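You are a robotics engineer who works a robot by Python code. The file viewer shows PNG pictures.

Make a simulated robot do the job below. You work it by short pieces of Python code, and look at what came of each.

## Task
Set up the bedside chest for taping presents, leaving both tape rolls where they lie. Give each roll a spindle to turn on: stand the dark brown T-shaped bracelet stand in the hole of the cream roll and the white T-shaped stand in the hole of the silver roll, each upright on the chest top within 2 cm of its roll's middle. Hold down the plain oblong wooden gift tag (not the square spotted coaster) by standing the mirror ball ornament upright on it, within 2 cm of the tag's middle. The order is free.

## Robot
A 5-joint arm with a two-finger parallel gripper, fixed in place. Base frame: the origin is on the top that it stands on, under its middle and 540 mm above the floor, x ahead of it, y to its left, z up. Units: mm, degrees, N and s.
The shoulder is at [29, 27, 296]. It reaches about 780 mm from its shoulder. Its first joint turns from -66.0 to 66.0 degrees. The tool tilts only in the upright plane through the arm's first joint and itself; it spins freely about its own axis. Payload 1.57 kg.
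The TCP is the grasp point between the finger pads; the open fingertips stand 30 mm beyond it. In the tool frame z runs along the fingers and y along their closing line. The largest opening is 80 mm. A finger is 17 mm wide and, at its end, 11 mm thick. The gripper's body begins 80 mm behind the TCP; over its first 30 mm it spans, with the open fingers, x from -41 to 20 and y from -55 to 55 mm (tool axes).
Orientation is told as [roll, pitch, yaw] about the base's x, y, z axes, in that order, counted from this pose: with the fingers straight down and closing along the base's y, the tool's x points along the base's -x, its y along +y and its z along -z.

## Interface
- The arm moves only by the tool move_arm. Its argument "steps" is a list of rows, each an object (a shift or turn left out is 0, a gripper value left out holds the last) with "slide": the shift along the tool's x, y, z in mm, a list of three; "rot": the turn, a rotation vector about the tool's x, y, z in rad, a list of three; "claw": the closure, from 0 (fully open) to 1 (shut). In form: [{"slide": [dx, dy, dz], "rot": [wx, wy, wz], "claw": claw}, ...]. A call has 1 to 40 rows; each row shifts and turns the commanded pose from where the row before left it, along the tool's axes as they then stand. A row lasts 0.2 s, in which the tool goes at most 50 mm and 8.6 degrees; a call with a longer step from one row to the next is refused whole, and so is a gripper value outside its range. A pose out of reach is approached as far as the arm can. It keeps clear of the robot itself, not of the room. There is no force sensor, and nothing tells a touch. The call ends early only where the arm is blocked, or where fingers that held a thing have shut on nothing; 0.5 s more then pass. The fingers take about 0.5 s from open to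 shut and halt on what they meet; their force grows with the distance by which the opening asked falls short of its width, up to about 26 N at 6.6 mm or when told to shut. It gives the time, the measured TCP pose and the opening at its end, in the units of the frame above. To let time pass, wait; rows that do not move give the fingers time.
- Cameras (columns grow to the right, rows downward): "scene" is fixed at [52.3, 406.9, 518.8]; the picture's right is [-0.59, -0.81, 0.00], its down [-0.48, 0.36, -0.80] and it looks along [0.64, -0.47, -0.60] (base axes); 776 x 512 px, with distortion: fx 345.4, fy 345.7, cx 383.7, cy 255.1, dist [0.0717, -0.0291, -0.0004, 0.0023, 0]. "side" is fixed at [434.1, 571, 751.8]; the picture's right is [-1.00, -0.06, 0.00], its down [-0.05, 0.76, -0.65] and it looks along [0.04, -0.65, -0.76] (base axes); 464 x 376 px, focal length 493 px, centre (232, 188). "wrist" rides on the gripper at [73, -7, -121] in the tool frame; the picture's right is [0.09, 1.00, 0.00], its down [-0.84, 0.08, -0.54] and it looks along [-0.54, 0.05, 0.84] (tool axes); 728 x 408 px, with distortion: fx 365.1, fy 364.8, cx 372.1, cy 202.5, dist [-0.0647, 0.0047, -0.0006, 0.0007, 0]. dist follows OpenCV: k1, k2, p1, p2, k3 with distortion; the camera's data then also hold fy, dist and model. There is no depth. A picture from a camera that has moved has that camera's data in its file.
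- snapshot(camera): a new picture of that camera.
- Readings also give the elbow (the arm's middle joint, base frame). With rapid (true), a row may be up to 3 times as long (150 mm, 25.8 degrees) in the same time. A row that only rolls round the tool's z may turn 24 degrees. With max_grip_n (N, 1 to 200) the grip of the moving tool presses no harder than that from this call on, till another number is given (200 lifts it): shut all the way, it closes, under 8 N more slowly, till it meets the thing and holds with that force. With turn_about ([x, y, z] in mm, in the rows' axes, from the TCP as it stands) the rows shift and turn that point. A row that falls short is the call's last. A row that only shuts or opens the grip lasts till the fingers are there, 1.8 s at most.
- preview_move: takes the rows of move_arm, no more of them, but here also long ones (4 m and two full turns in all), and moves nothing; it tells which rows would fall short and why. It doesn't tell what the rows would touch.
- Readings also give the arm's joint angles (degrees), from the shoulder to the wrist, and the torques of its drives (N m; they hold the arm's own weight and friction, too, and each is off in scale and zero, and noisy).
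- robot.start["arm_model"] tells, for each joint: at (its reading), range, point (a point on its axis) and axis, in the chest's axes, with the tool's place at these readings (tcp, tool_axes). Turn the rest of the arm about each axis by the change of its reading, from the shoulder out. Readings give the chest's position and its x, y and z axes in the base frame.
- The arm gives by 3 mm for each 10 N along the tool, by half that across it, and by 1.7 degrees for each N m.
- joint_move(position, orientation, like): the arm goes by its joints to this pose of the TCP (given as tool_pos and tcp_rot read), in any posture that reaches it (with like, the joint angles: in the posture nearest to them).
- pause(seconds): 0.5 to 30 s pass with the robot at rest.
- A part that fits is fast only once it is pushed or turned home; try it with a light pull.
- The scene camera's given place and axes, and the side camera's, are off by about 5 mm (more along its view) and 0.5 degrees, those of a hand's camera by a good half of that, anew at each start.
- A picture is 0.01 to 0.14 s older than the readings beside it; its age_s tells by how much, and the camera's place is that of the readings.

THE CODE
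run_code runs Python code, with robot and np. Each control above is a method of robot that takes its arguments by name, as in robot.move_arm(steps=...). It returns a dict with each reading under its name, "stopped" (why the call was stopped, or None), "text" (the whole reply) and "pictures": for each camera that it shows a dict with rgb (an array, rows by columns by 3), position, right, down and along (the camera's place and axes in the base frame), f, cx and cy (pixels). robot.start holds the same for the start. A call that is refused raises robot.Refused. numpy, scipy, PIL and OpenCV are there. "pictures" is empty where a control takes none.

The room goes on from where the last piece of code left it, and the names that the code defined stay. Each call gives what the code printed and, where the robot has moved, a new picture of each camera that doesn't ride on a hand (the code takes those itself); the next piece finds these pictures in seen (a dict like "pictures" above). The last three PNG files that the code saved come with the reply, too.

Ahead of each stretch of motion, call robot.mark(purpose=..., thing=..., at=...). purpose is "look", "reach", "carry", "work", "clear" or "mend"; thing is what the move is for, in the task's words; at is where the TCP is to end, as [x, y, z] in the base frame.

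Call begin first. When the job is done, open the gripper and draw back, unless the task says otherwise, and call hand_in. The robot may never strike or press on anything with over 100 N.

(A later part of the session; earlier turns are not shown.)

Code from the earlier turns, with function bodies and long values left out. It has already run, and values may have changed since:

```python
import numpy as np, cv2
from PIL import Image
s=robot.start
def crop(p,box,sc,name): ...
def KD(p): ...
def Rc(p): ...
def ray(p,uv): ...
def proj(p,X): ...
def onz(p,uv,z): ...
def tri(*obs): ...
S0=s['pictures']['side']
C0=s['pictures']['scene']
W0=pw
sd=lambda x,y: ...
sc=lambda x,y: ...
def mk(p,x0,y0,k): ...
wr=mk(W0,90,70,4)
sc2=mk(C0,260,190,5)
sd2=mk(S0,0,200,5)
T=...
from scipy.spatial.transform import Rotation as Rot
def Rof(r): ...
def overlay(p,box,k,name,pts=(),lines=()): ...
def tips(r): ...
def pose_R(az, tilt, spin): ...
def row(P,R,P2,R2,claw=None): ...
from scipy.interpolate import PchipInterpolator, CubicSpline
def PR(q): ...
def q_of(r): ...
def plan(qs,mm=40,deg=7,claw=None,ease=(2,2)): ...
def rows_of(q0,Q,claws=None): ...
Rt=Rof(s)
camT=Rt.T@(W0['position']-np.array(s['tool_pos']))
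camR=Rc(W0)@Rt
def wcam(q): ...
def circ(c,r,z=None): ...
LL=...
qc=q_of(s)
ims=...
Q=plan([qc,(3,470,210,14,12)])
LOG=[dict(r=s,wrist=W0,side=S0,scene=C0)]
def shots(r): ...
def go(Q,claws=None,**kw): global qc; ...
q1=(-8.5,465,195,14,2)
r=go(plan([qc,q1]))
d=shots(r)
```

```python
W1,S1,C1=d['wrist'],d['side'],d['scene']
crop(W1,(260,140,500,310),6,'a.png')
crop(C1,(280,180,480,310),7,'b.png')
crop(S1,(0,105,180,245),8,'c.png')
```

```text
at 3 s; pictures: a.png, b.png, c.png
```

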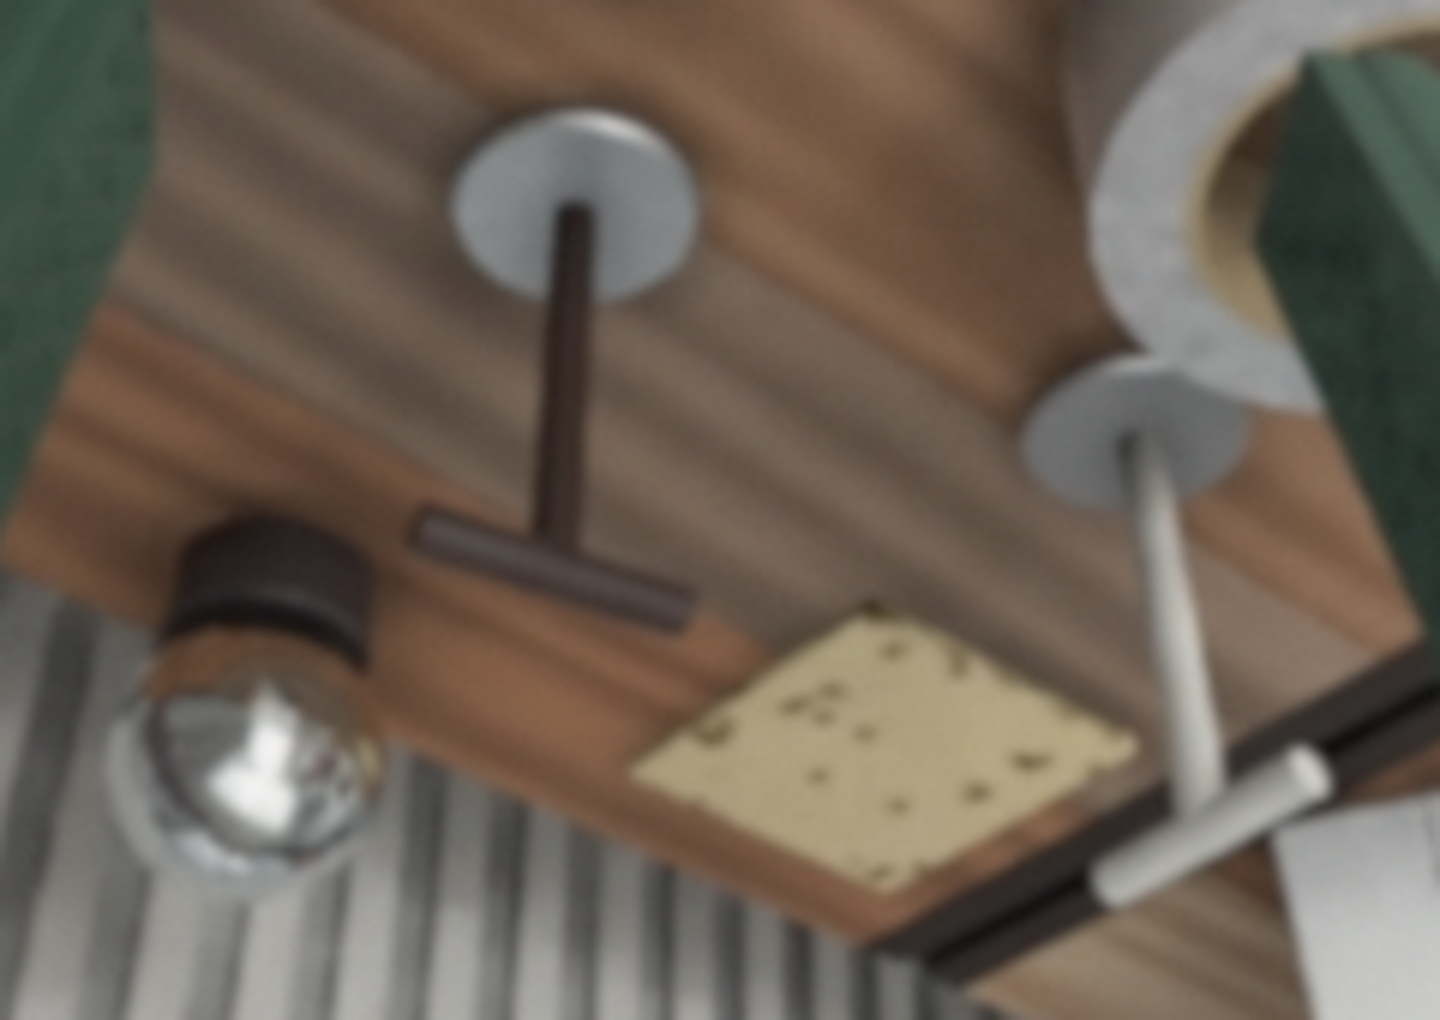

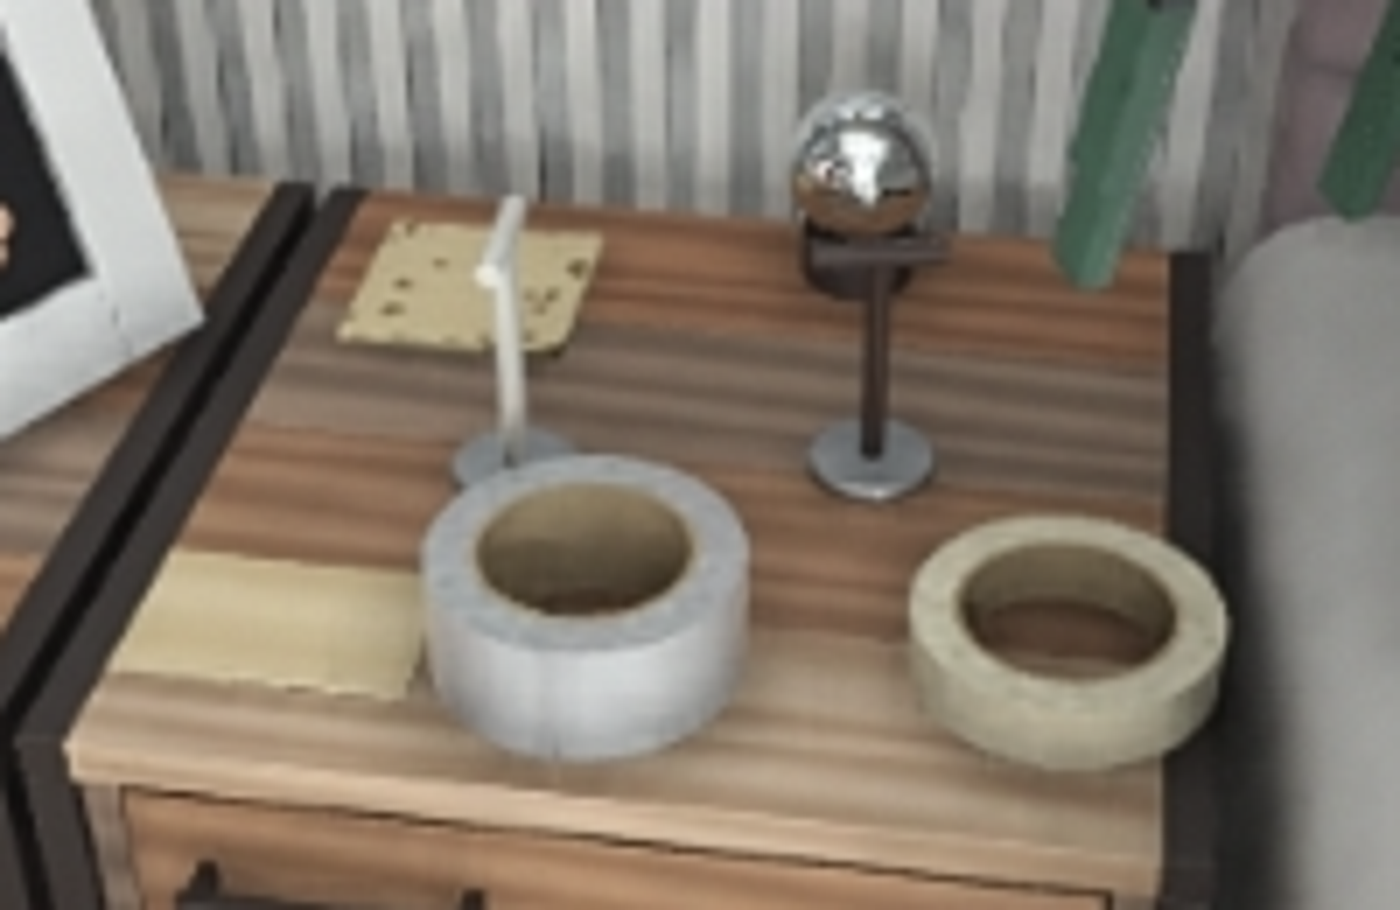

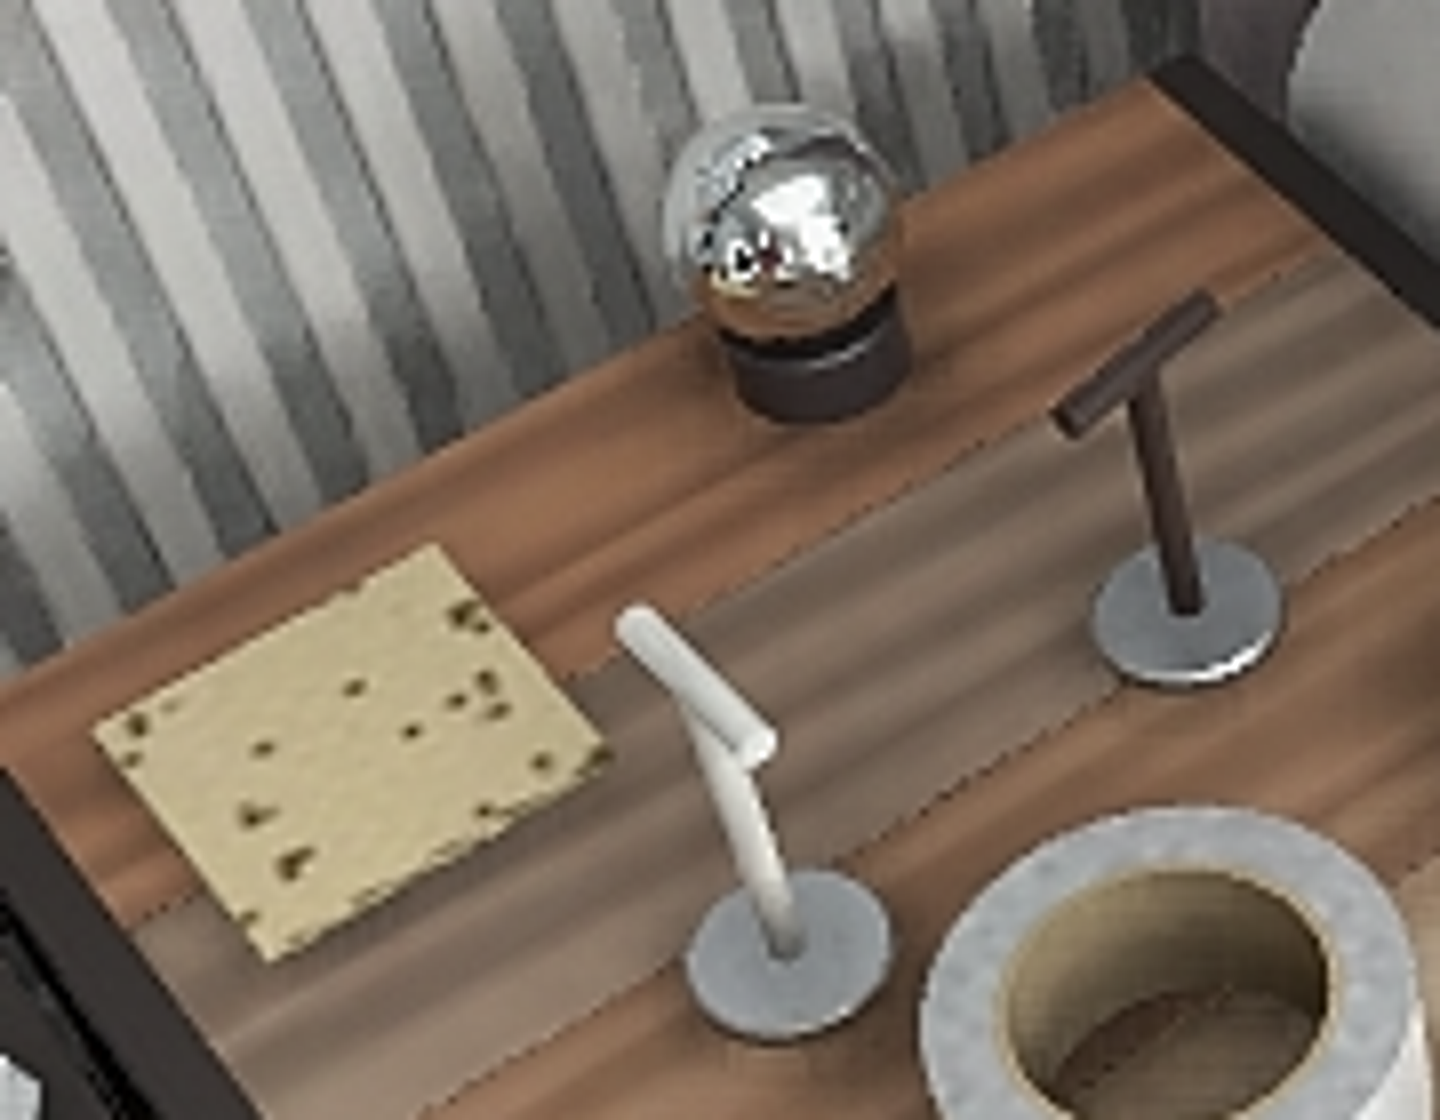

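```python
overlay(S1,(210,0,350,160),7,'a.png',lines=tips(r),pts=[W1['position']])
overlay(C1,(410,50,560,230),6,'b.png',lines=tips(r),pts=[W1['position']])
print('pillow top corner',tri((S1,(363,128)),(C1,(538,262))))
```

```text
pillow top corner (array([256.6, -46.5, 186.2]), [6.8, 6.8])
at 3 s; pictures: a.png, b.png
```

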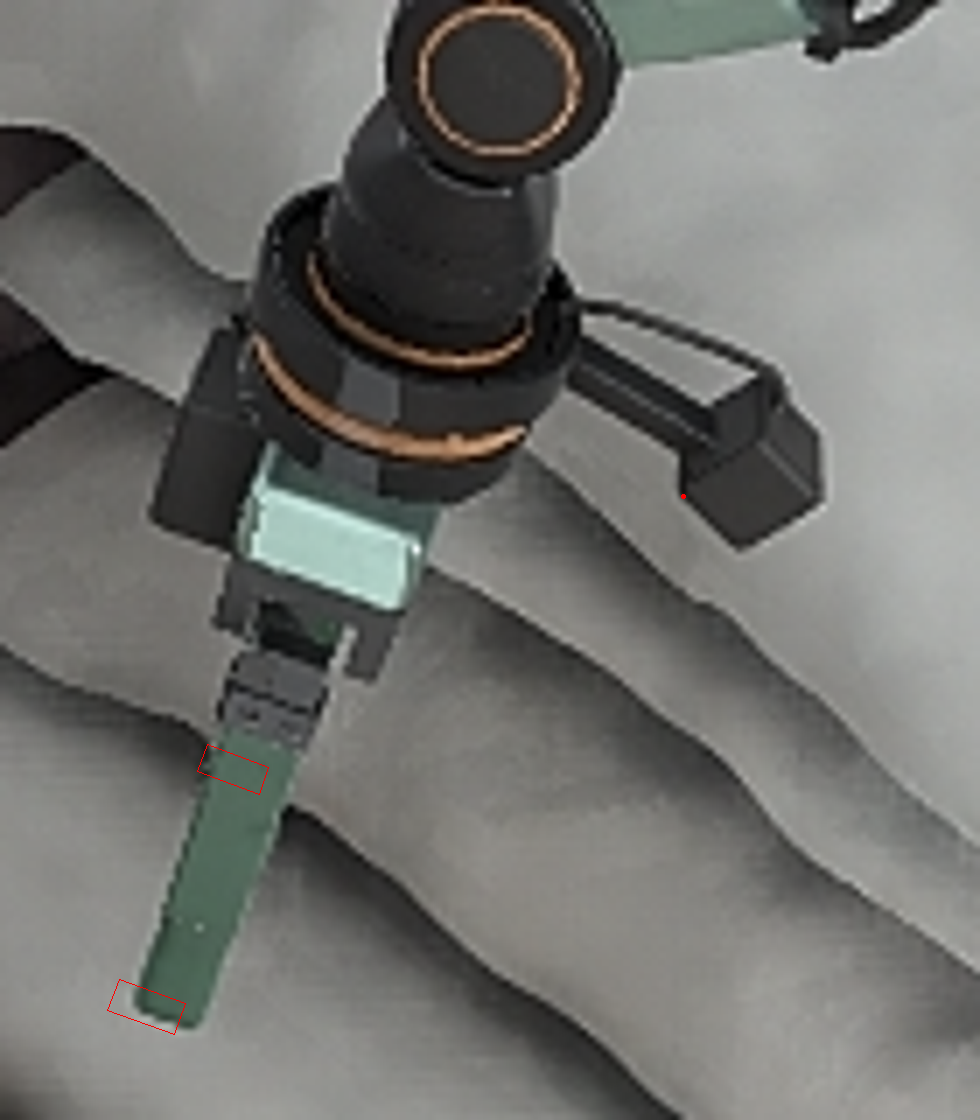

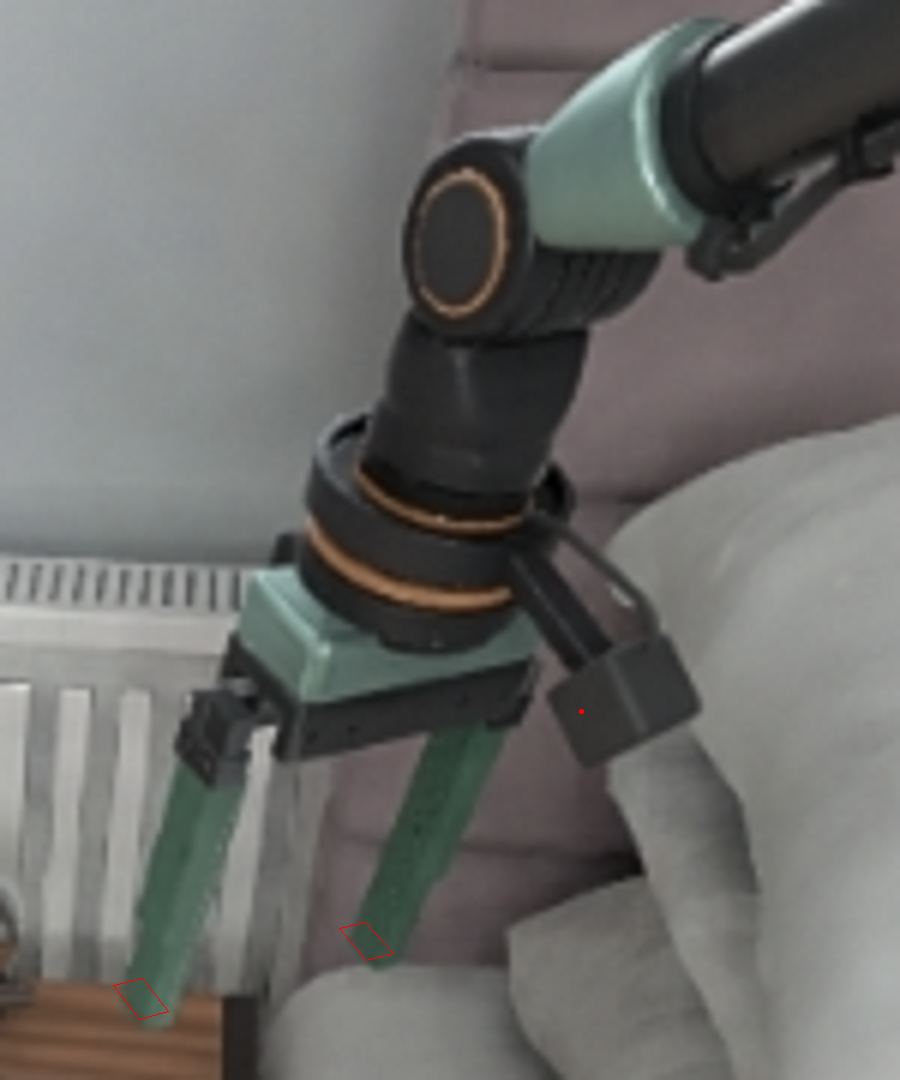

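```python
from scipy.optimize import least_squares
for i,L in enumerate(LOG):
    for c in('wrist','side','scene'): L[c]['name']=c; L[c]['r']=L['r']
a=mk(W1,260,140,6);b=mk(C1,280,180,7);c=mk(S1,0,105,8);w2=mk(W1,0,0,2)
OB={'A':[c(466,616),b(578,267),a(712,735)],'B':[c(354,688),a(819,776)],'C':[c(263,748),b(440,263),a(897,805)],'D':[c(252,815),b(402,285),a(976,793)],'E':[c(292,863),b(393,309),a(1029,761)],'F':[c(411,731),a(865,735)],'G':[c(543,763),a(892,651)],
'cFR':[c(432,541),b(604,234),a(630,772)],'cFL':[c(92,733),b(396,221),a(886,896)],'cNL':[c(268,964),b(337,338),a(1141,745)],
'bbase':[c(1187,607),b(872,455),a(576,212)],'bbar+':[c(1065,424),b(812,251),a(688,613)],'bbar-':[c(1210,300),b(947,248),a(419,527)],
'wbase':[c(789,950),b(515,463),a(1136,440)],'wnear':[c(759,748),b(489,274),a(1311,770)],'wfar':[c(632,620),b(515,204),a(1105,886)],
'ball':[c(784,222),b(864,164),a(246,761)],'tFR':[c(1145,75),b(1171,252)],'tFL':[b(366,192),a(862,945)],
'cream':[w2(718,152),sd(1051,428),b(1068,609)],'silver':[sd(731,651),b(585,547)],
'tNL':[wr(1051,1030),b(66,741),sd2(466,632),w2(1229,360)],'tNR':[wr(313,483),sc2(930,561),sd2(1268,58)],'leg':list(T['leg']),'drawerTR':list(T['drawerTR'][:2]),
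'tagNR':[wr(808,952),b(406,697),sd2(669,368)],'tagNL':[sd(412,1043),b(110,670),w2(1173,391)],'tagFL':[sd(315,917),b(175,551)]}
s0=mk(S0,380,150,7);c0=mk(C0,370,250,7);s1=mk(S1,210,0,7);c1=mk(C1,410,50,6)
# tool-fixed points: (obs, nominal tool coordinates)
TOOL={'tipA':([s0(312,948),c0(198,735),s1(166,1018),c1(140,1012)],(0,50,29))}
DISC=[s1(500,80),c1(460,243),(C0,(467.3,93))]
def corr(p,x):
    i={'side':0,'scene':6,'wrist':12}[p['name']];R=Rc(p);q=dict(p)
    q['position']=p['position']+R.T@x[i:i+3]
    q['right'],q['down'],q['along']=Rot.from_rotvec(np.radians(x[i+3:i+6])).as_matrix()@R;return q
def BA():
    global XC,PT
    names=list(OB);x0=np.r_[np.zeros(18),35,np.zeros(3*len(TOOL)),np.concatenate([tri(*OB[n])[0] for n in names])]
    o=19+3*len(TOOL)
    sig=np.array([4,4,9,.4,.4,.4]*2+[2,2,5,.25,.25,.25])
    def f(x,show=False):
        res=[x[:18]/sig,x[19:o]/1.5];P=dict(zip(names,x[o:].reshape(-1,3)))
        for n in names:
            e=[(proj(corr(p,x),P[n])[0]-uv) for p,uv in OB[n]];res+=[k/.4 for k in e]
            if show:print(n,P[n],np.linalg.norm(e,axis=1))
        for j,(n,(ob,t)) in enumerate(TOOL.items()):
            e=[proj(corr(p,x),np.array(p['r']['tool_pos'])+Rof(p['r'])@(np.array(t)+x[19+3*j:22+3*j]))[0]-uv for p,uv in ob];res+=[k/.8 for k in e]
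            if show:print(n,x[19+3*j:22+3*j],np.linalg.norm(e,axis=1))
        for p,uv in DISC:
            az=np.radians(q_of(p['r'])[0]);e=proj(corr(p,x),np.array(p['r']['tool_pos'])-215*Rof(p['r'])[:,2]+x[18]*np.array([-np.sin(az),np.cos(az),0]))[0]-uv;res.append(e/.8)
            if show:print('disc',e)
        res.append([(P['leg'][2]+540)/5])
        for g in(['A','B','C','D','E','F','G','cFR','cFL','cNL'],['tFR','tFL','tNL','tNR']):
            z=np.array([P[n][2] for n in g]);res.append((z-z.mean())/.5)
        return np.concatenate(res)
    so=least_squares(f,x0,loss='soft_l1',f_scale=1.5,x_scale='jac');f(so.x,True);XC=so.x[:18];print(np.round(so.x[:19],2).tolist());PT=dict(zip(names,so.x[o:].reshape(-1,3)))
BA()
B=PT['ball'];print(np.hypot(np.hypot(*B[:2])-40,B[2]-295.5))
```

```text
A [ 857.3 -100.   -40.9] [0.2 0.2 0.1]
B [879.1 -72.5 -40.7] [0.1 0.1]
C [896.5 -51.2 -40.8] [0.  0.4 0.1]
D [891.9 -29.  -40.9] [0.1 0.3 0.1]
E [876.8 -14.7 -40.9] [0.1 0.1 0.1]
F [859.8 -59.2 -40.7] [0.1 0.2]
G [822.4 -51.  -40.8] [0.2 0.2]
cFR [ 873.8 -124.6  -40.7] [0.3 0.3 0.3]
cFL [943.7 -55.  -40.8] [0.7 0.1 0.7]
cNL [872.5  15.9 -41.3] [0.4 0.2 0.4]
bbase [ 663.9 -112.4  -39.1] [0.3 0.3 0. ]
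bbar+ [677.7 -89.8  54.6] [0.1 0.4 0.1]
bbar- [ 649.3 -133.6   55.1] [0.3 0.3 0.1]
wbase [743.5   6.1 -38.9] [0.2 0.2 0.1]
wnear [723.7  24.3  64. ] [0.1 0.3 0.1]
wfar [763.1 -12.2  63.8] [0.2 0.1 0.1]
ball [ 785.1 -203.6    9.9] [0.  0.3 0.1]
tFR [ 716.5 -332.9  -46.5] [0.3 0.7]
tFL [985.7 -63.3 -46.5] [0.2 0.1]
cream [526.1 -91.3 -21.8] [0.8 1.3 0.9]
silver [635.   44.5   2.2] [0.2 0.2]
tNL [703.5 217.8 -46.4] [2.  0.5 0.4 1. ]
tNR [436.5 -49.9 -46.4] [0.4 0.2 0.3]
leg [ 433.   -67.7 -554.9] [0.2 0.7 0.9]
drawerTR [449.4 -40.2 -68.3] [0.2 0.3]
tagNR [651.4 113.5 -41.7] [0.5 0.8 0.3]
tagNL [728.6 188.3 -43.4] [0.4 0.4 0.1]
tagFL [777.6 139.9 -43.5] [0.2 0.3]
tipA [ 0.5  1.  -0.5] [0.5 0.8 0.8 1.3]
disc [-0.1 -0.2]
disc [-0.1 -0.1]
disc [-0.2  0.1]
[-4.77, 1.2, -2.03, -0.14, 0.03, -0.12, -3.22, -4.41, 2.69, -0.05, -0.15, -0.31, -1.05, 0.76, 5.15, 0.26, -0.06, -0.12, 21.67]
822.2455788778917
at 3 s; pictures: none, as the robot has not moved
```

```python
def enh(p,box,k,name,lo=60,hi=220):
    im=np.clip((p['rgb'].astype(float)-lo)/(hi-lo)*255,0,255).astype('uint8');q=dict(p);q['rgb']=im;crop(q,box,k,name)
enh(S0,(180,0,464,220),5,'a.png',40,190)
enh(C1,(480,100,776,380),4,'b.png',60,220)
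crop(C1,(620,0,776,400),3,'c.png')
def reach_ok(q):
    t=robot.preview_move(steps=rows_of(qc,plan([qc,q])))['text'];return t
for D in(765,770,774,777,779,781,784):
    t=69.7;print(D,reach_ok((-14.5,40+D*np.sin(np.radians(t)),295.5-D*np.cos(np.radians(t)),t,0)))
```

```text
765 every row is in reach
770 every row is in reach
774 every row is in reach
777 every row is in reach
779 every row is in reach
781 would fall short: row 11 (row 11: the arm is stretched; short by 4.0 mm and 0.0 degrees; no clear posture reaches the last pose from here)
784 would fall short: row 12 (row 12: the arm is stretched; short by 8.0 mm and 1.0 degrees; no clear posture reaches the last pose from here)
at 3 s; pictures: scene, side, a.png, b.png, c.png
```

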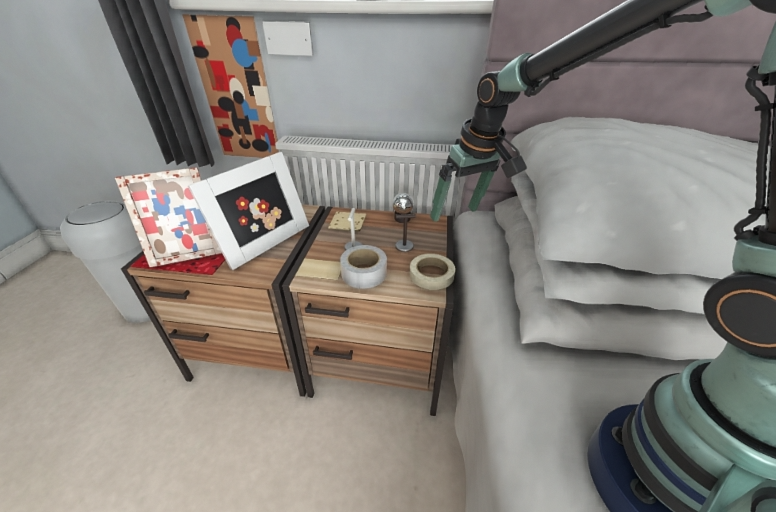

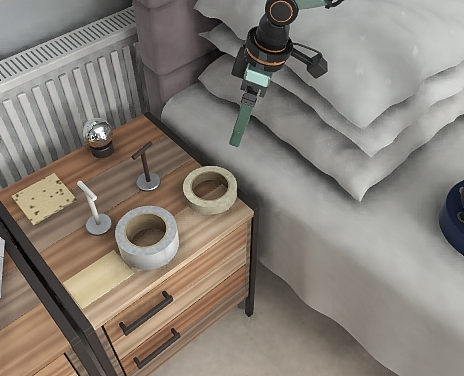

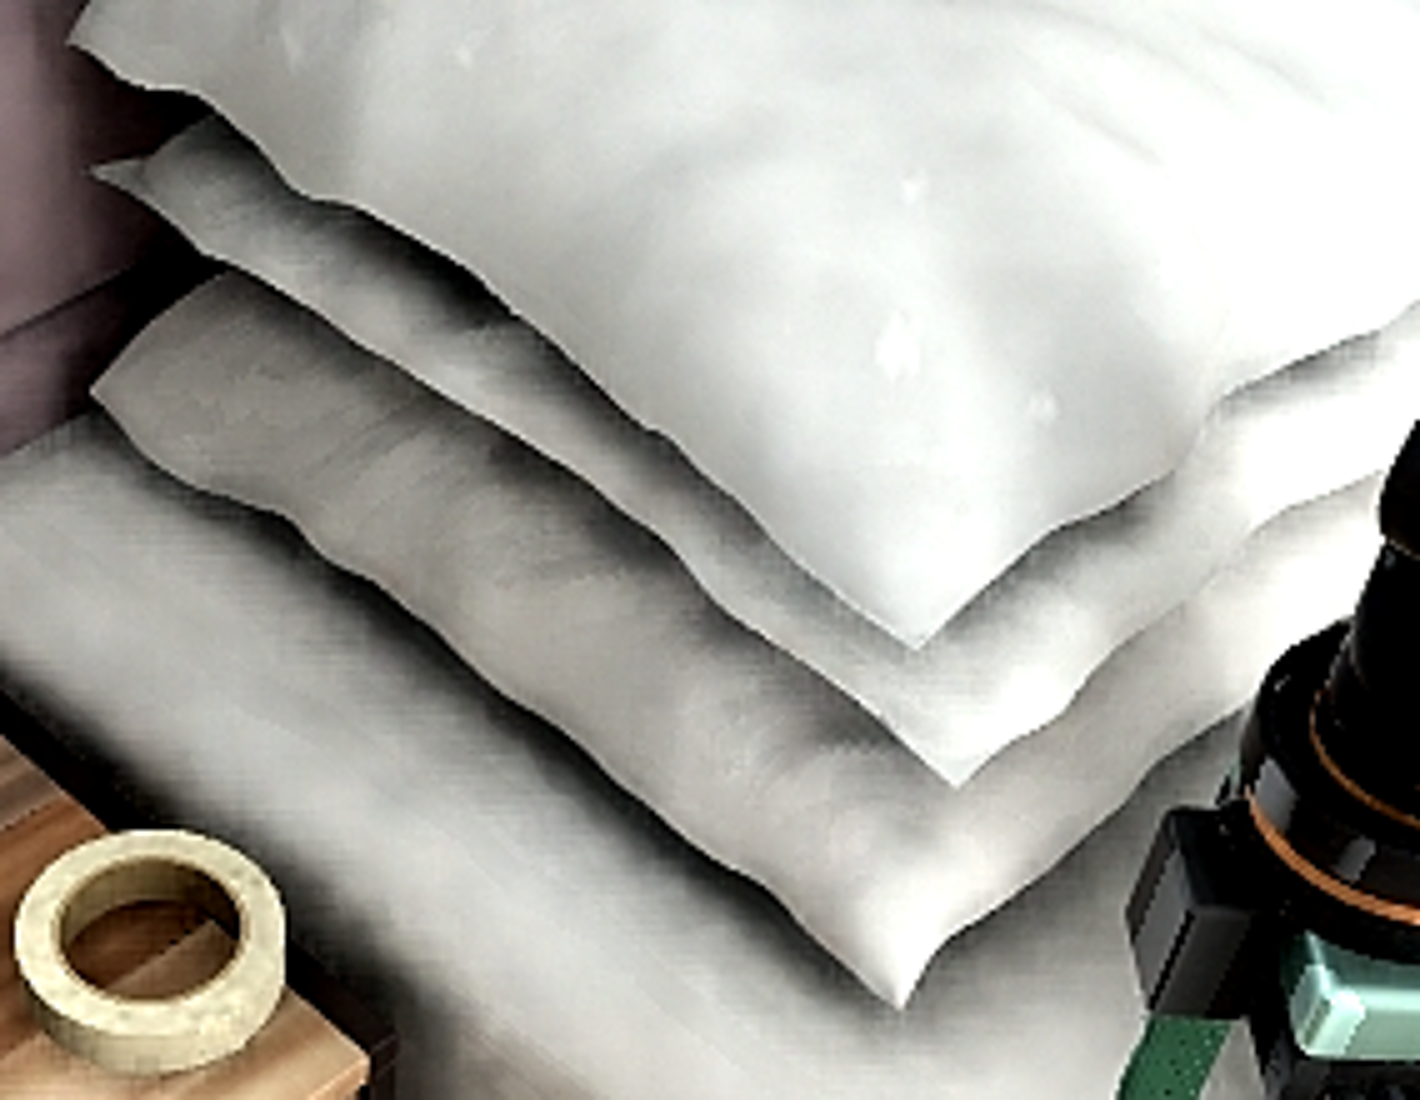

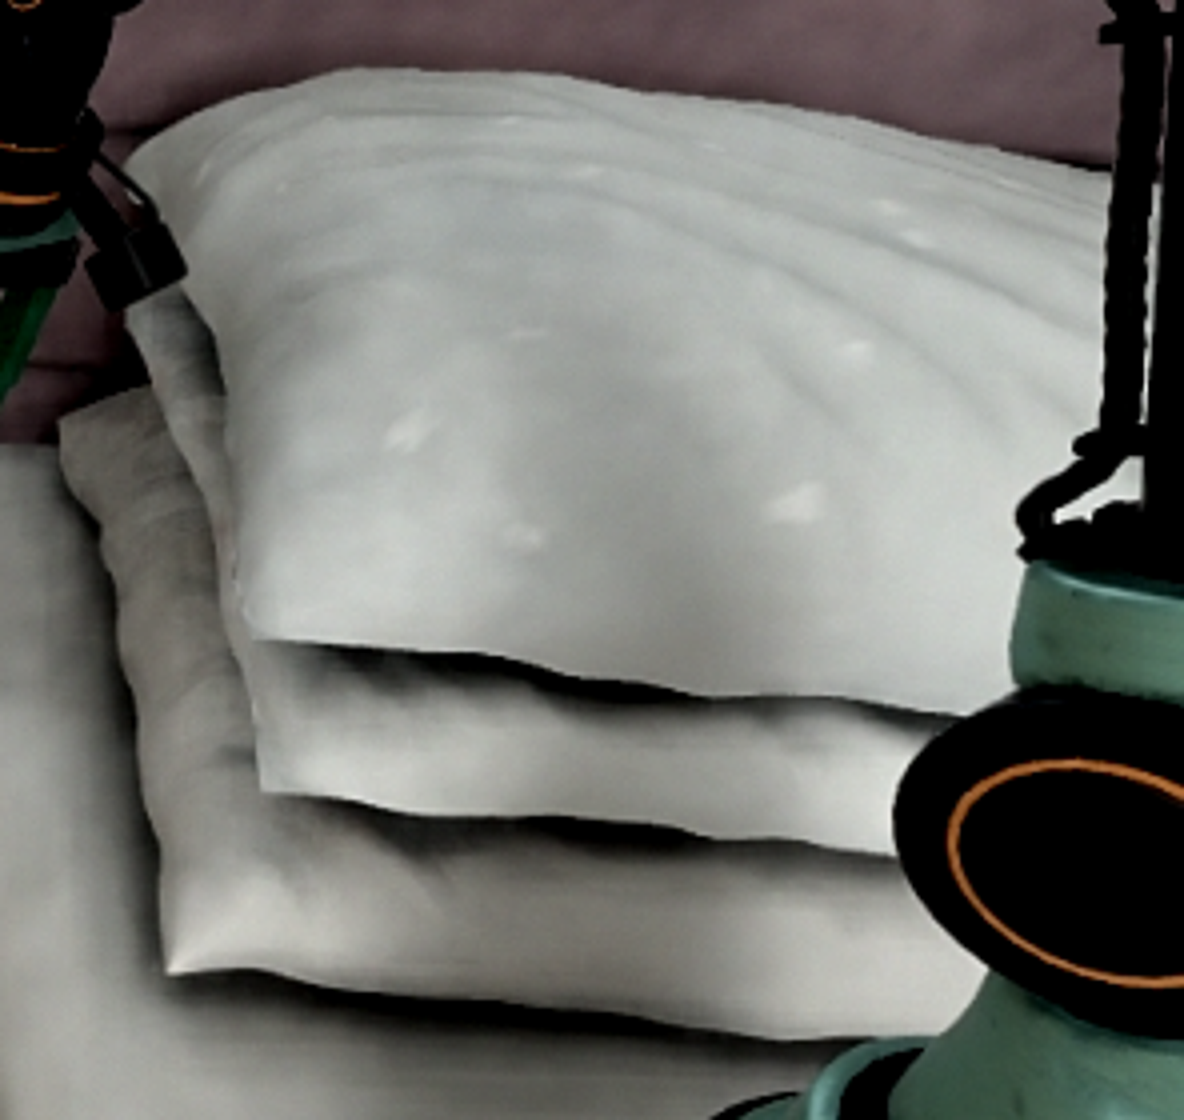

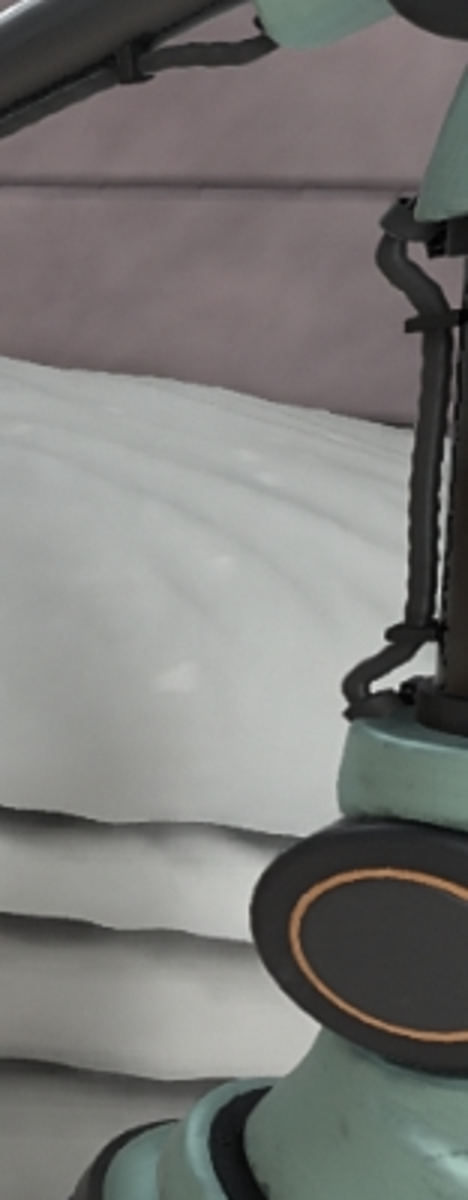

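```python
def tric(*obs): return tri(*[(corr(p,XC),uv) for p,uv in obs])
def pol(X): return np.array([np.degrees(np.arctan2(X[1],X[0])),np.hypot(X[0],X[1]),X[2]])
pa=mk(S0,180,0,5);pb=mk(C1,480,100,4)
PIL={}
for n,v in {'top':(pa(915,650),pb(256,638)),'mid':(pa(957,787),pb(263,791)),'low':(pa(901,1008),pb(168,973)),'m1':(pa(898,350),pb(408,433)),'m2':(pa(1043,408),pb(524,537)),'m3':(pa(913,188),pb(525,334)),'far':(pa(70,43),pb(125,163))}.items():
    X,e=tric(*v);PIL[n]=X;print(n,X,e,pol(X))
def elbow(q):
    az,r,z,t,sp=q;t=np.radians(t);w=np.array([r-215*np.sin(t)-40,z+215*np.cos(t)-295.5]);D=np.linalg.norm(w);l1,l2=260,302.5
    A=np.arccos(np.clip((l1**2+D**2-l2**2)/(2*l1*D),-1,1))+np.arctan2(w[1],w[0]);return np.array([40+l1*np.cos(A),295.5+l1*np.sin(A)]),w+[40,295.5],round(D,1)
for D in(750,760,765,770,774,776,777):
    t=69.7;print(D,elbow((-14.5,40+D*np.sin(np.radians(t)),295.5-D*np.cos(np.radians(t)),t,0)))
for n in('ball','bbase','wbase','cream','silver'):print(n,pol(PT[n]))
```

```text
top [259.3 -53.  185.6] [0.5, 0.5] [-11.6 264.7 185.6]
mid [233.9 -46.4 127.2] [1.0, 1.0] [-11.2 238.5 127.2]
low [236.2 -26.2  27.6] [1.4, 1.4] [ -6.3 237.6  27.6]
m1 [ 267.6 -138.6  244. ] [1.0, 1.0] [-27.4 301.4 244. ]
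m2 [ 214.4 -135.9  223.9] [1.2, 1.2] [-32.4 253.8 223.9]
m3 [ 262.1 -194.   271.8] [0.8, 0.8] [-36.5 326.1 271.8]
far [ 579.7 -378.1  215.3] [2.4, 2.4] [-33.1 692.1 215.3]
750 (array([300. , 291.7]), array([541.8, 109.9]), np.float64(535.0))
760 (array([299.1, 273.7]), array([551.1, 106.4]), np.float64(545.0))
765 (array([297.9, 262.8]), array([555.8, 104.7]), np.float64(550.0))
770 (array([295.9, 249.5]), array([560.5, 103. ]), np.float64(555.0))
774 (array([292.9, 235.2]), array([564.3, 101.6]), np.float64(559.0))
776 (array([290.2, 224.8]), array([566.2, 100.9]), np.float64(561.0))
777 (array([287.7, 216.5]), array([567.1, 100.5]), np.float64(562.0))
ball [-14.5 811.1   9.9]
bbase [ -9.6 673.3 -39.1]
wbase [  0.5 743.5 -38.9]
cream [ -9.8 533.9 -21.8]
silver [  4.  636.5   2.2]
at 3 s; pictures: none, as the robot has not moved
```

```python
Z0=-46.4
def ov(p,box,k,name,**kw): return overlay(corr(p,XC),box,k,name,**kw)
def sph(p,c,R):
    o=corr(p,XC)['position'];v=np.array(c)-o;D=np.linalg.norm(v);v/=D;e1=np.cross(v,[0,0,1]);e1/=np.linalg.norm(e1);e2=np.cross(v,e1);a=np.linspace(0,2*np.pi,49)[:,None]
    return c-v*R*R/D+R*np.sqrt(1-R*R/D/D)*(np.cos(a)*e1+np.sin(a)*e2)
def hs(ims,name):
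    H=max(i.height for i in ims);o=Image.new('RGB',(sum(i.width for i in ims),H));x=0
    for i in ims:o.paste(i,(x,0));x+=i.width
    o.save(name)
def around(p,X,h,k,**kw):
    u,v=proj(corr(p,XC),X)[0].astype(int);return ov(p,(u-h,v-h,u+h,v+h),k,None,**kw)
B=PT['ball']
hs([around(p,B-[0,0,15],h,k,lines=[sph(p,B,32.5),circ(B,25,Z0),circ(B,25,Z0+25)]) for p,h,k in((W1,40,7),(S1,28,10),(C1,20,14))],'a.png')
X=PT['bbase']
hs([around(p,X+[0,0,45],h,k,lines=[circ(X,26,Z0),circ(X,26,Z0+6),circ(X,4.5,Z0+6),circ(X,4.5,20),[PT['bbar+'],PT['bbar-']]]) for p,h,k in((W1,56,5),(S1,35,8),(C1,28,10))],'b.png')
hs([overlay(S1,(0,0,160,120),6,None),overlay(C1,(270,120,470,240),4,None)],'c.png')
```

```text
at 3 s; pictures: a.png, b.png, c.png
```

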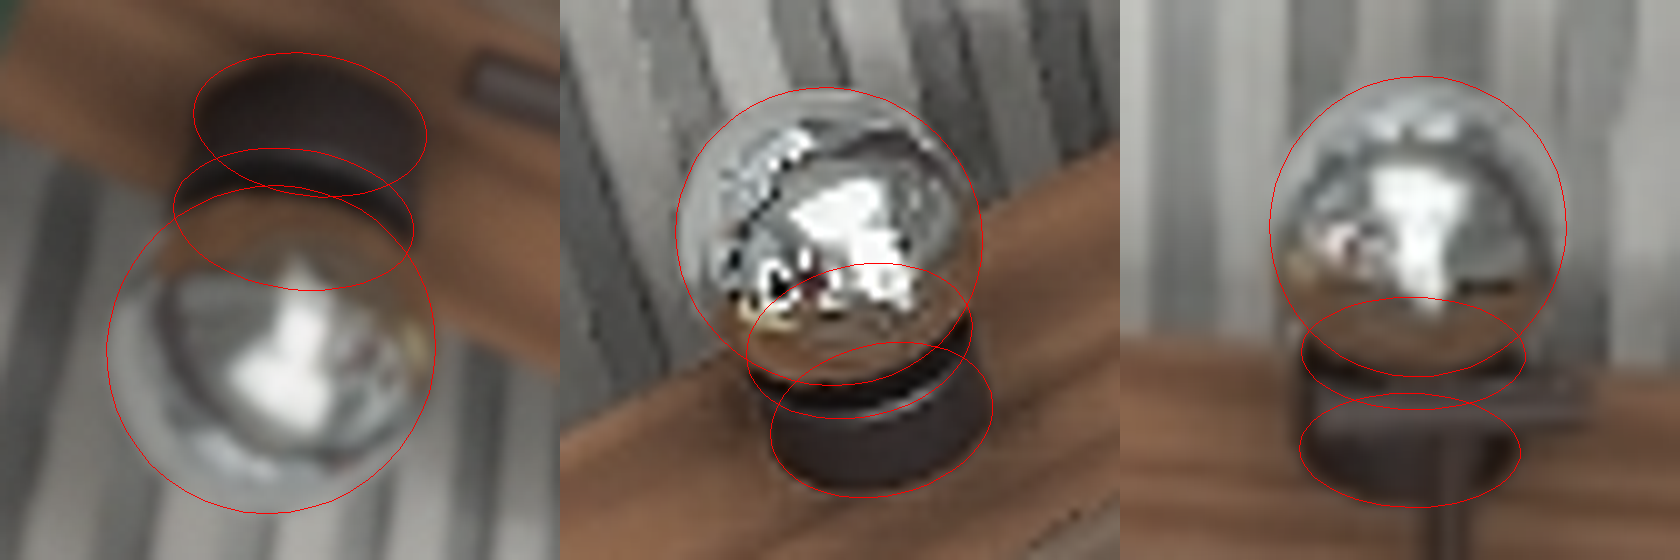

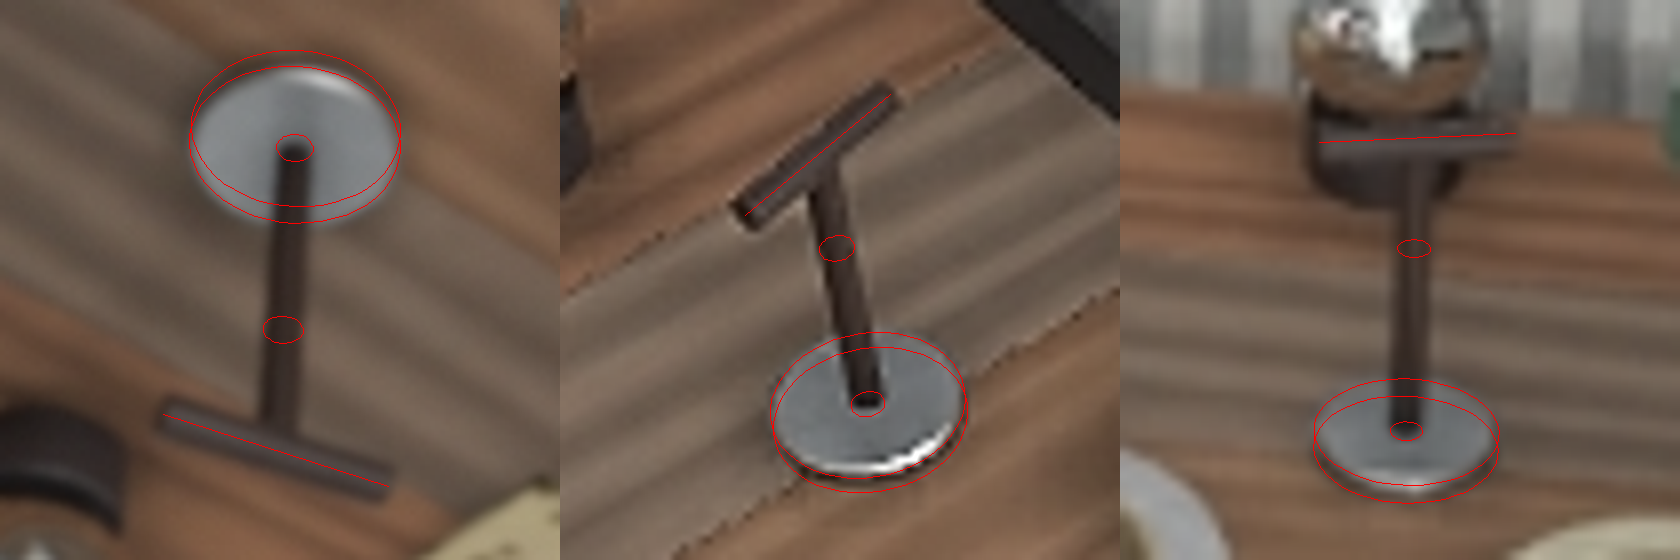

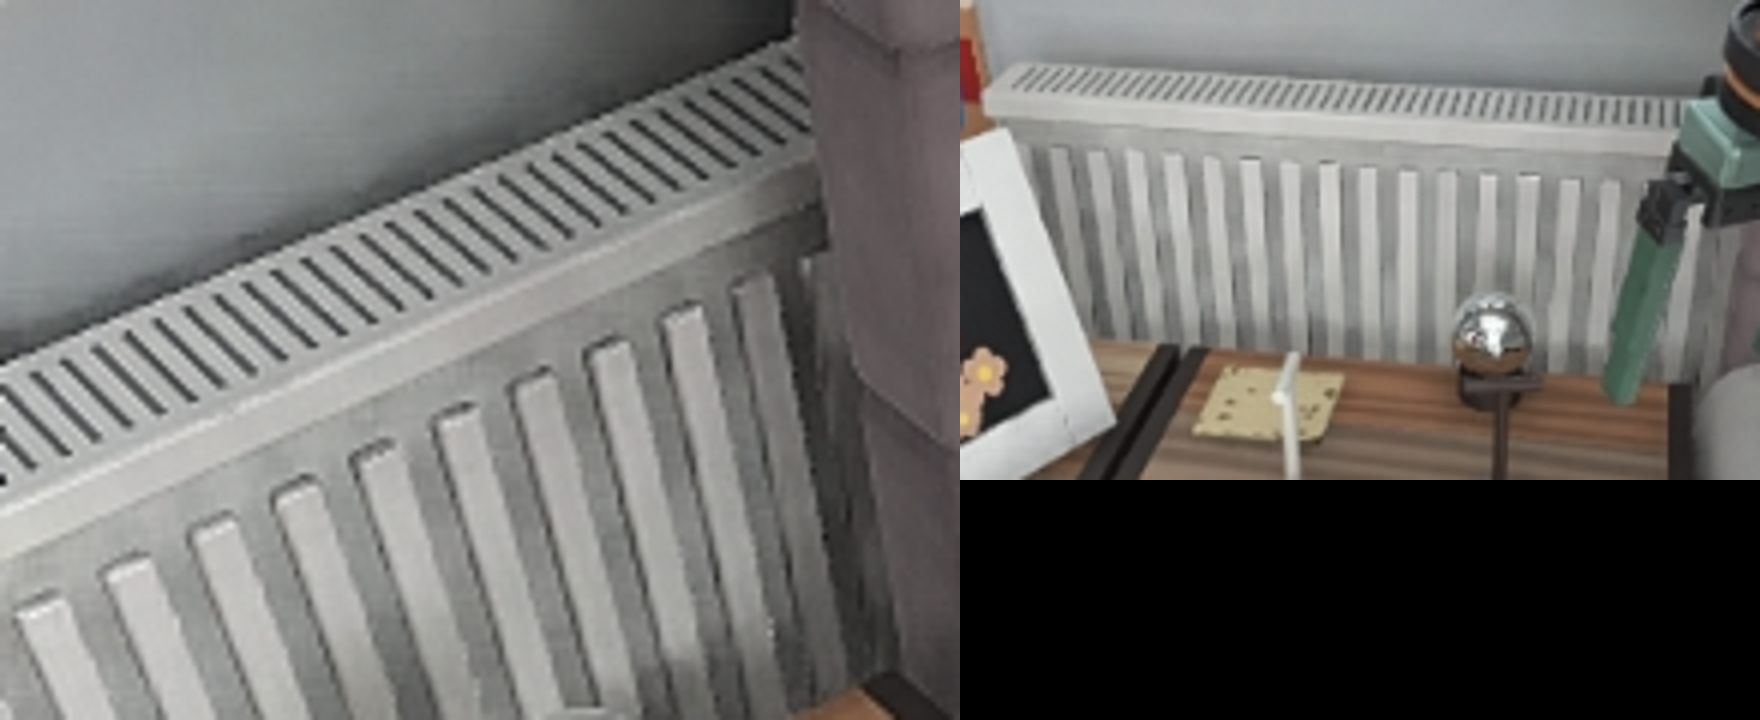

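```python
e=PT['tFL']-PT['tFR'];e[2]=0;e/=np.linalg.norm(e);nb=np.array([e[1],-e[0],0])
print(e*1000,nb*1000)
def dz_line(p,uv):
    o,dv=ray(corr(p,XC),uv);return np.array([(o-PT['tFR'])@nb,o[2]]),np.array([dv@nb,dv[2]])
def inter(l1,l2):
    t=np.linalg.solve(np.c_[l1[1],-l2[1]],l2[0]-l1[0]);return l1[0]+t[0]*l1[1]
ls=dz_line(*mk(S1,0,0,6)(460,420));lc=dz_line(*mk(C1,270,120,4)(1408-960,172));lw=dz_line(*w2(519,695));lw2=dz_line(*w2(480,685))
print(inter(ls,lc),inter(ls,lw),inter(ls,lw2),inter(lc,lw))
for nm,cc,ri,ro in(('cream',PT['cream'],38,55),('silver',PT['silver'],38,58)):
    hs([around(p,cc,h,k,lines=[circ(cc,ri),circ(cc,ro),circ(cc,ro,-45.5),circ(cc,ri,-45.5)]) for p,h,k in((W1,70,4),(S1,40,7),(C1,28,10))],nm+'.png')
```

```text
[706.5 707.7   0. ] [ 707.7 -706.5    0. ]
[99.8 75.7] [92.3 81.1] [88.7 83.7] [-103.6  158.8]
at 3 s; pictures: cream.png, silver.png
```

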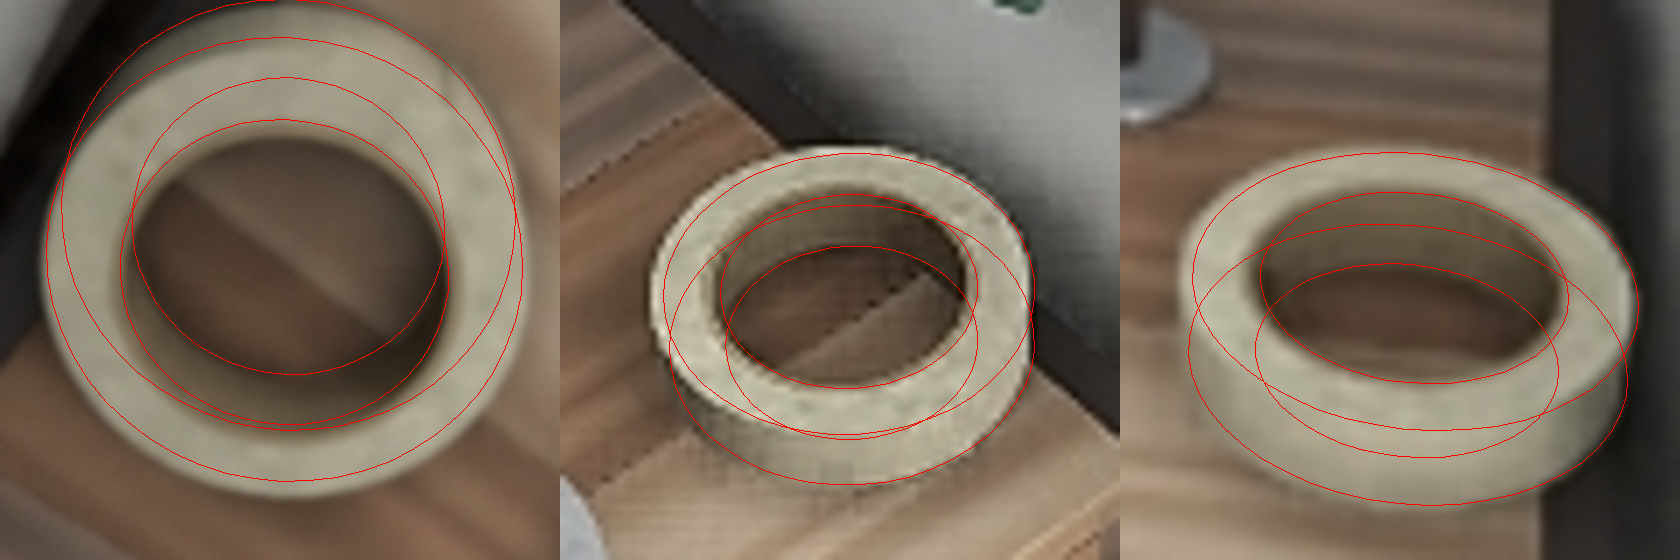

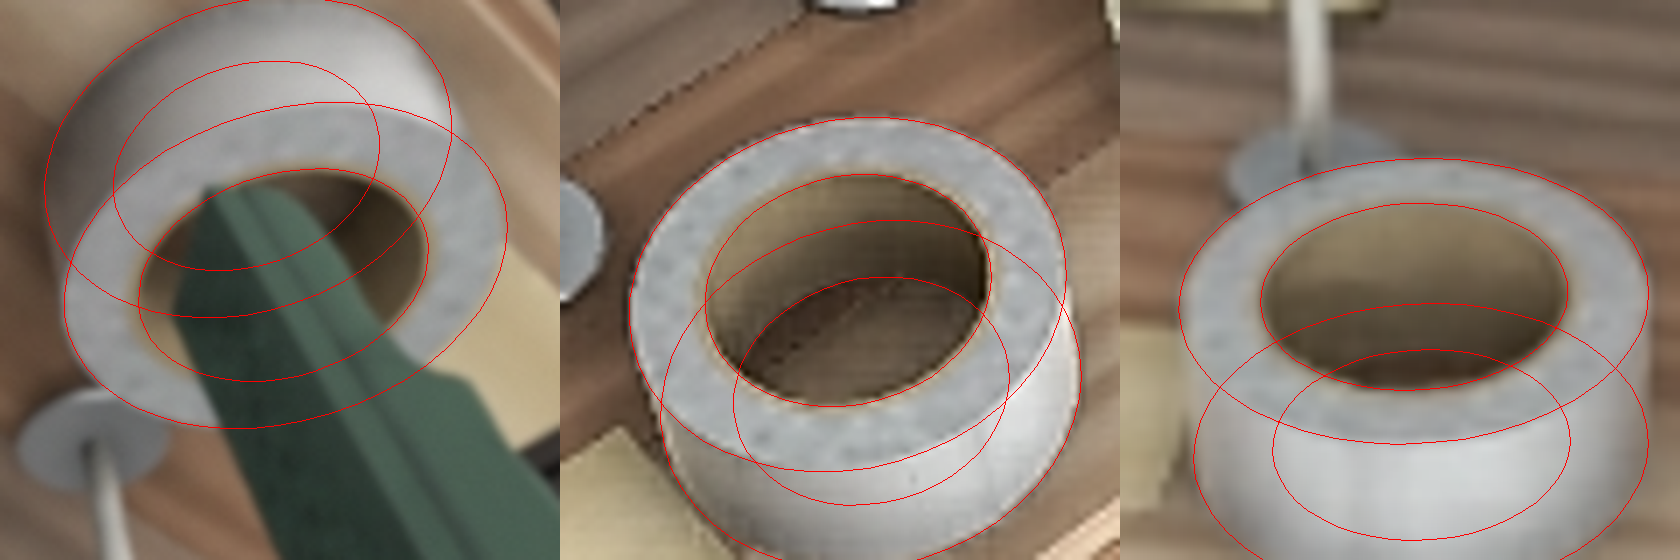

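```python
OB['cream']=[(p,tuple(proj(corr(p,XC),PT['cream'])[0]+dd)) for p,dd in((W1,(.3,3)),(S1,(-1,-.7)),(C1,(-.7,-.1)))]
OB['silver']=[(p,tuple(proj(corr(p,XC),PT['silver'])[0]+dd)) for p,dd in((W1,(0,0.3)),(S1,(0,0)),(C1,(0,0)))]
OB['tNL']=OB['tNL'][1:]
BA()
Z0=-45.5
Cb=(PT['bbar+']+PT['bbar-'])/2;Cb[:2]=(Cb[:2]+PT['bbase'][:2])/2;hb=Cb[2]-Z0
bd=PT['bbar+']-PT['bbar-'];bd[2]=0;bd/=np.linalg.norm(bd)
def tgrasp(th,g):
    n=np.array([-bd[1],bd[0],0]);ez=np.array([0,0,1.]);th=np.radians(th)
    G=np.r_[Cb[:2],Z0]+n*(25*(1-np.cos(th))+hb*np.sin(th))+ez*(25*np.sin(th)+hb*np.cos(th))
    m=n*np.cos(th)-ez*np.sin(th);u=n*np.sin(th)+ez*np.cos(th)
    az,rr,z=pol(G);er=np.r_[G[:2]/rr,0]
    t=np.degrees(np.arctan(m[2]/(m@er)));Ra=pose_R(az,t,0);av=Ra[:,2]
    x=-bd+(bd@av)*av;x/=np.linalg.norm(x);xl=Ra.T@x;sp=np.degrees(np.arctan2(xl[1],xl[0]))
    q=np.r_[pol(G-g*av),t,sp];return q,PR(q)[1].T@(-u)
for th in(12.5,13,13.5,14):
    q,u=tgrasp(th,11);print(th,q,u*1000,elbow(q))
```

```text
A [855.4 -98.9 -40. ] [0.2 0.3 0.1]
B [877.  -71.4 -39.9] [0.1 0.1]
C [894.3 -50.2 -40. ] [0.1 0.4 0.1]
D [889.7 -28.1 -40. ] [0.1 0.3 0.1]
E [874.6 -13.8 -40. ] [0.1 0.1 0.1]
F [857.8 -58.2 -39.9] [0.1 0.2]
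G [820.5 -50.1 -39.9] [0.1 0.1]
cFR [ 871.9 -123.5  -39.8] [0.3 0.3 0.3]
cFL [941.3 -53.9 -39.9] [0.7 0.1 0.7]
cNL [870.3  16.7 -40.4] [0.4 0.2 0.4]
bbase [ 662.7 -111.8  -38.4] [0.3 0.2 0.1]
bbar+ [676.6 -89.1  55.1] [0.1 0.4 0.1]
bbar- [ 648.4 -132.9   55.6] [0.3 0.3 0.1]
wbase [741.7   6.7 -37.9] [0.1 0.3 0.1]
wnear [722.1  25.1  64.6] [0.2 0.3 0.2]
wfar [761.4 -11.4  64.5] [0.2 0.1 0.1]
ball [ 783.8 -202.6   10.6] [0.1 0.2 0.1]
tFR [ 715.2 -330.8  -44.8] [0.3 0.7]
tFL [981.9 -62.  -44.9] [0.3 0.2]
cream [527.4 -90.8 -20.2] [0.  0.5 0.5]
silver [633.6  45.    3.2] [0.  0.1 0. ]
tNL [701.4 217.5 -44.6] [0.3 0.5 0.3]
tNR [435.7 -49.2 -44.8] [0.2 0.1 0.1]
leg [ 431.6  -67.1 -551.5] [0.4 0.9 0.8]
drawerTR [447.3 -38.3 -64.9] [0.1 0.2]
tagNR [649.7 114.2 -40.2] [0.7 0.9 0.5]
tagNL [726.4 188.4 -42.4] [0.6 0.3 0.2]
tagFL [775.5 140.1 -42.5] [0.2 0.3]
tipA [ 0.4  0.4 -0.8] [0.3 0.6 0.5 1. ]
disc [-0.  -0.3]
disc [-0.2 -0.2]
disc [-0.1  0.1]
[-4.32, 1.64, 0.35, -0.19, 0.03, -0.01, -2.69, -4.95, 4.12, -0.02, -0.14, -0.2, -0.71, 0.71, 3.91, 0.21, -0.09, -0.02, 22.45]
12.5 [ -8.8 648.8  69.1  13.6 -66.6] [ 95.8  -0.  995.4] (array([298.7, 321.4]), array([598.1, 278. ]), np.float64(558.3))
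13 [ -8.7 647.8  69.1  14.2 -66.6] [ 99.7  -0.  995. ] (array([297.5, 331.4]), array([595.2, 277.5]), np.float64(555.4))
13.5 [ -8.7 646.9  69.1  14.7 -66.7] [103.6  -0.  994.6] (array([296.3, 339.4]), array([592.2, 277. ]), np.float64(552.6))
14 [ -8.7 646.   69.   15.3 -66.7] [107.5   0.  994.2] (array([295. , 346.2]), array([589.3, 276.4]), np.float64(549.7))
at 3 s; pictures: none, as the robot has not moved
```

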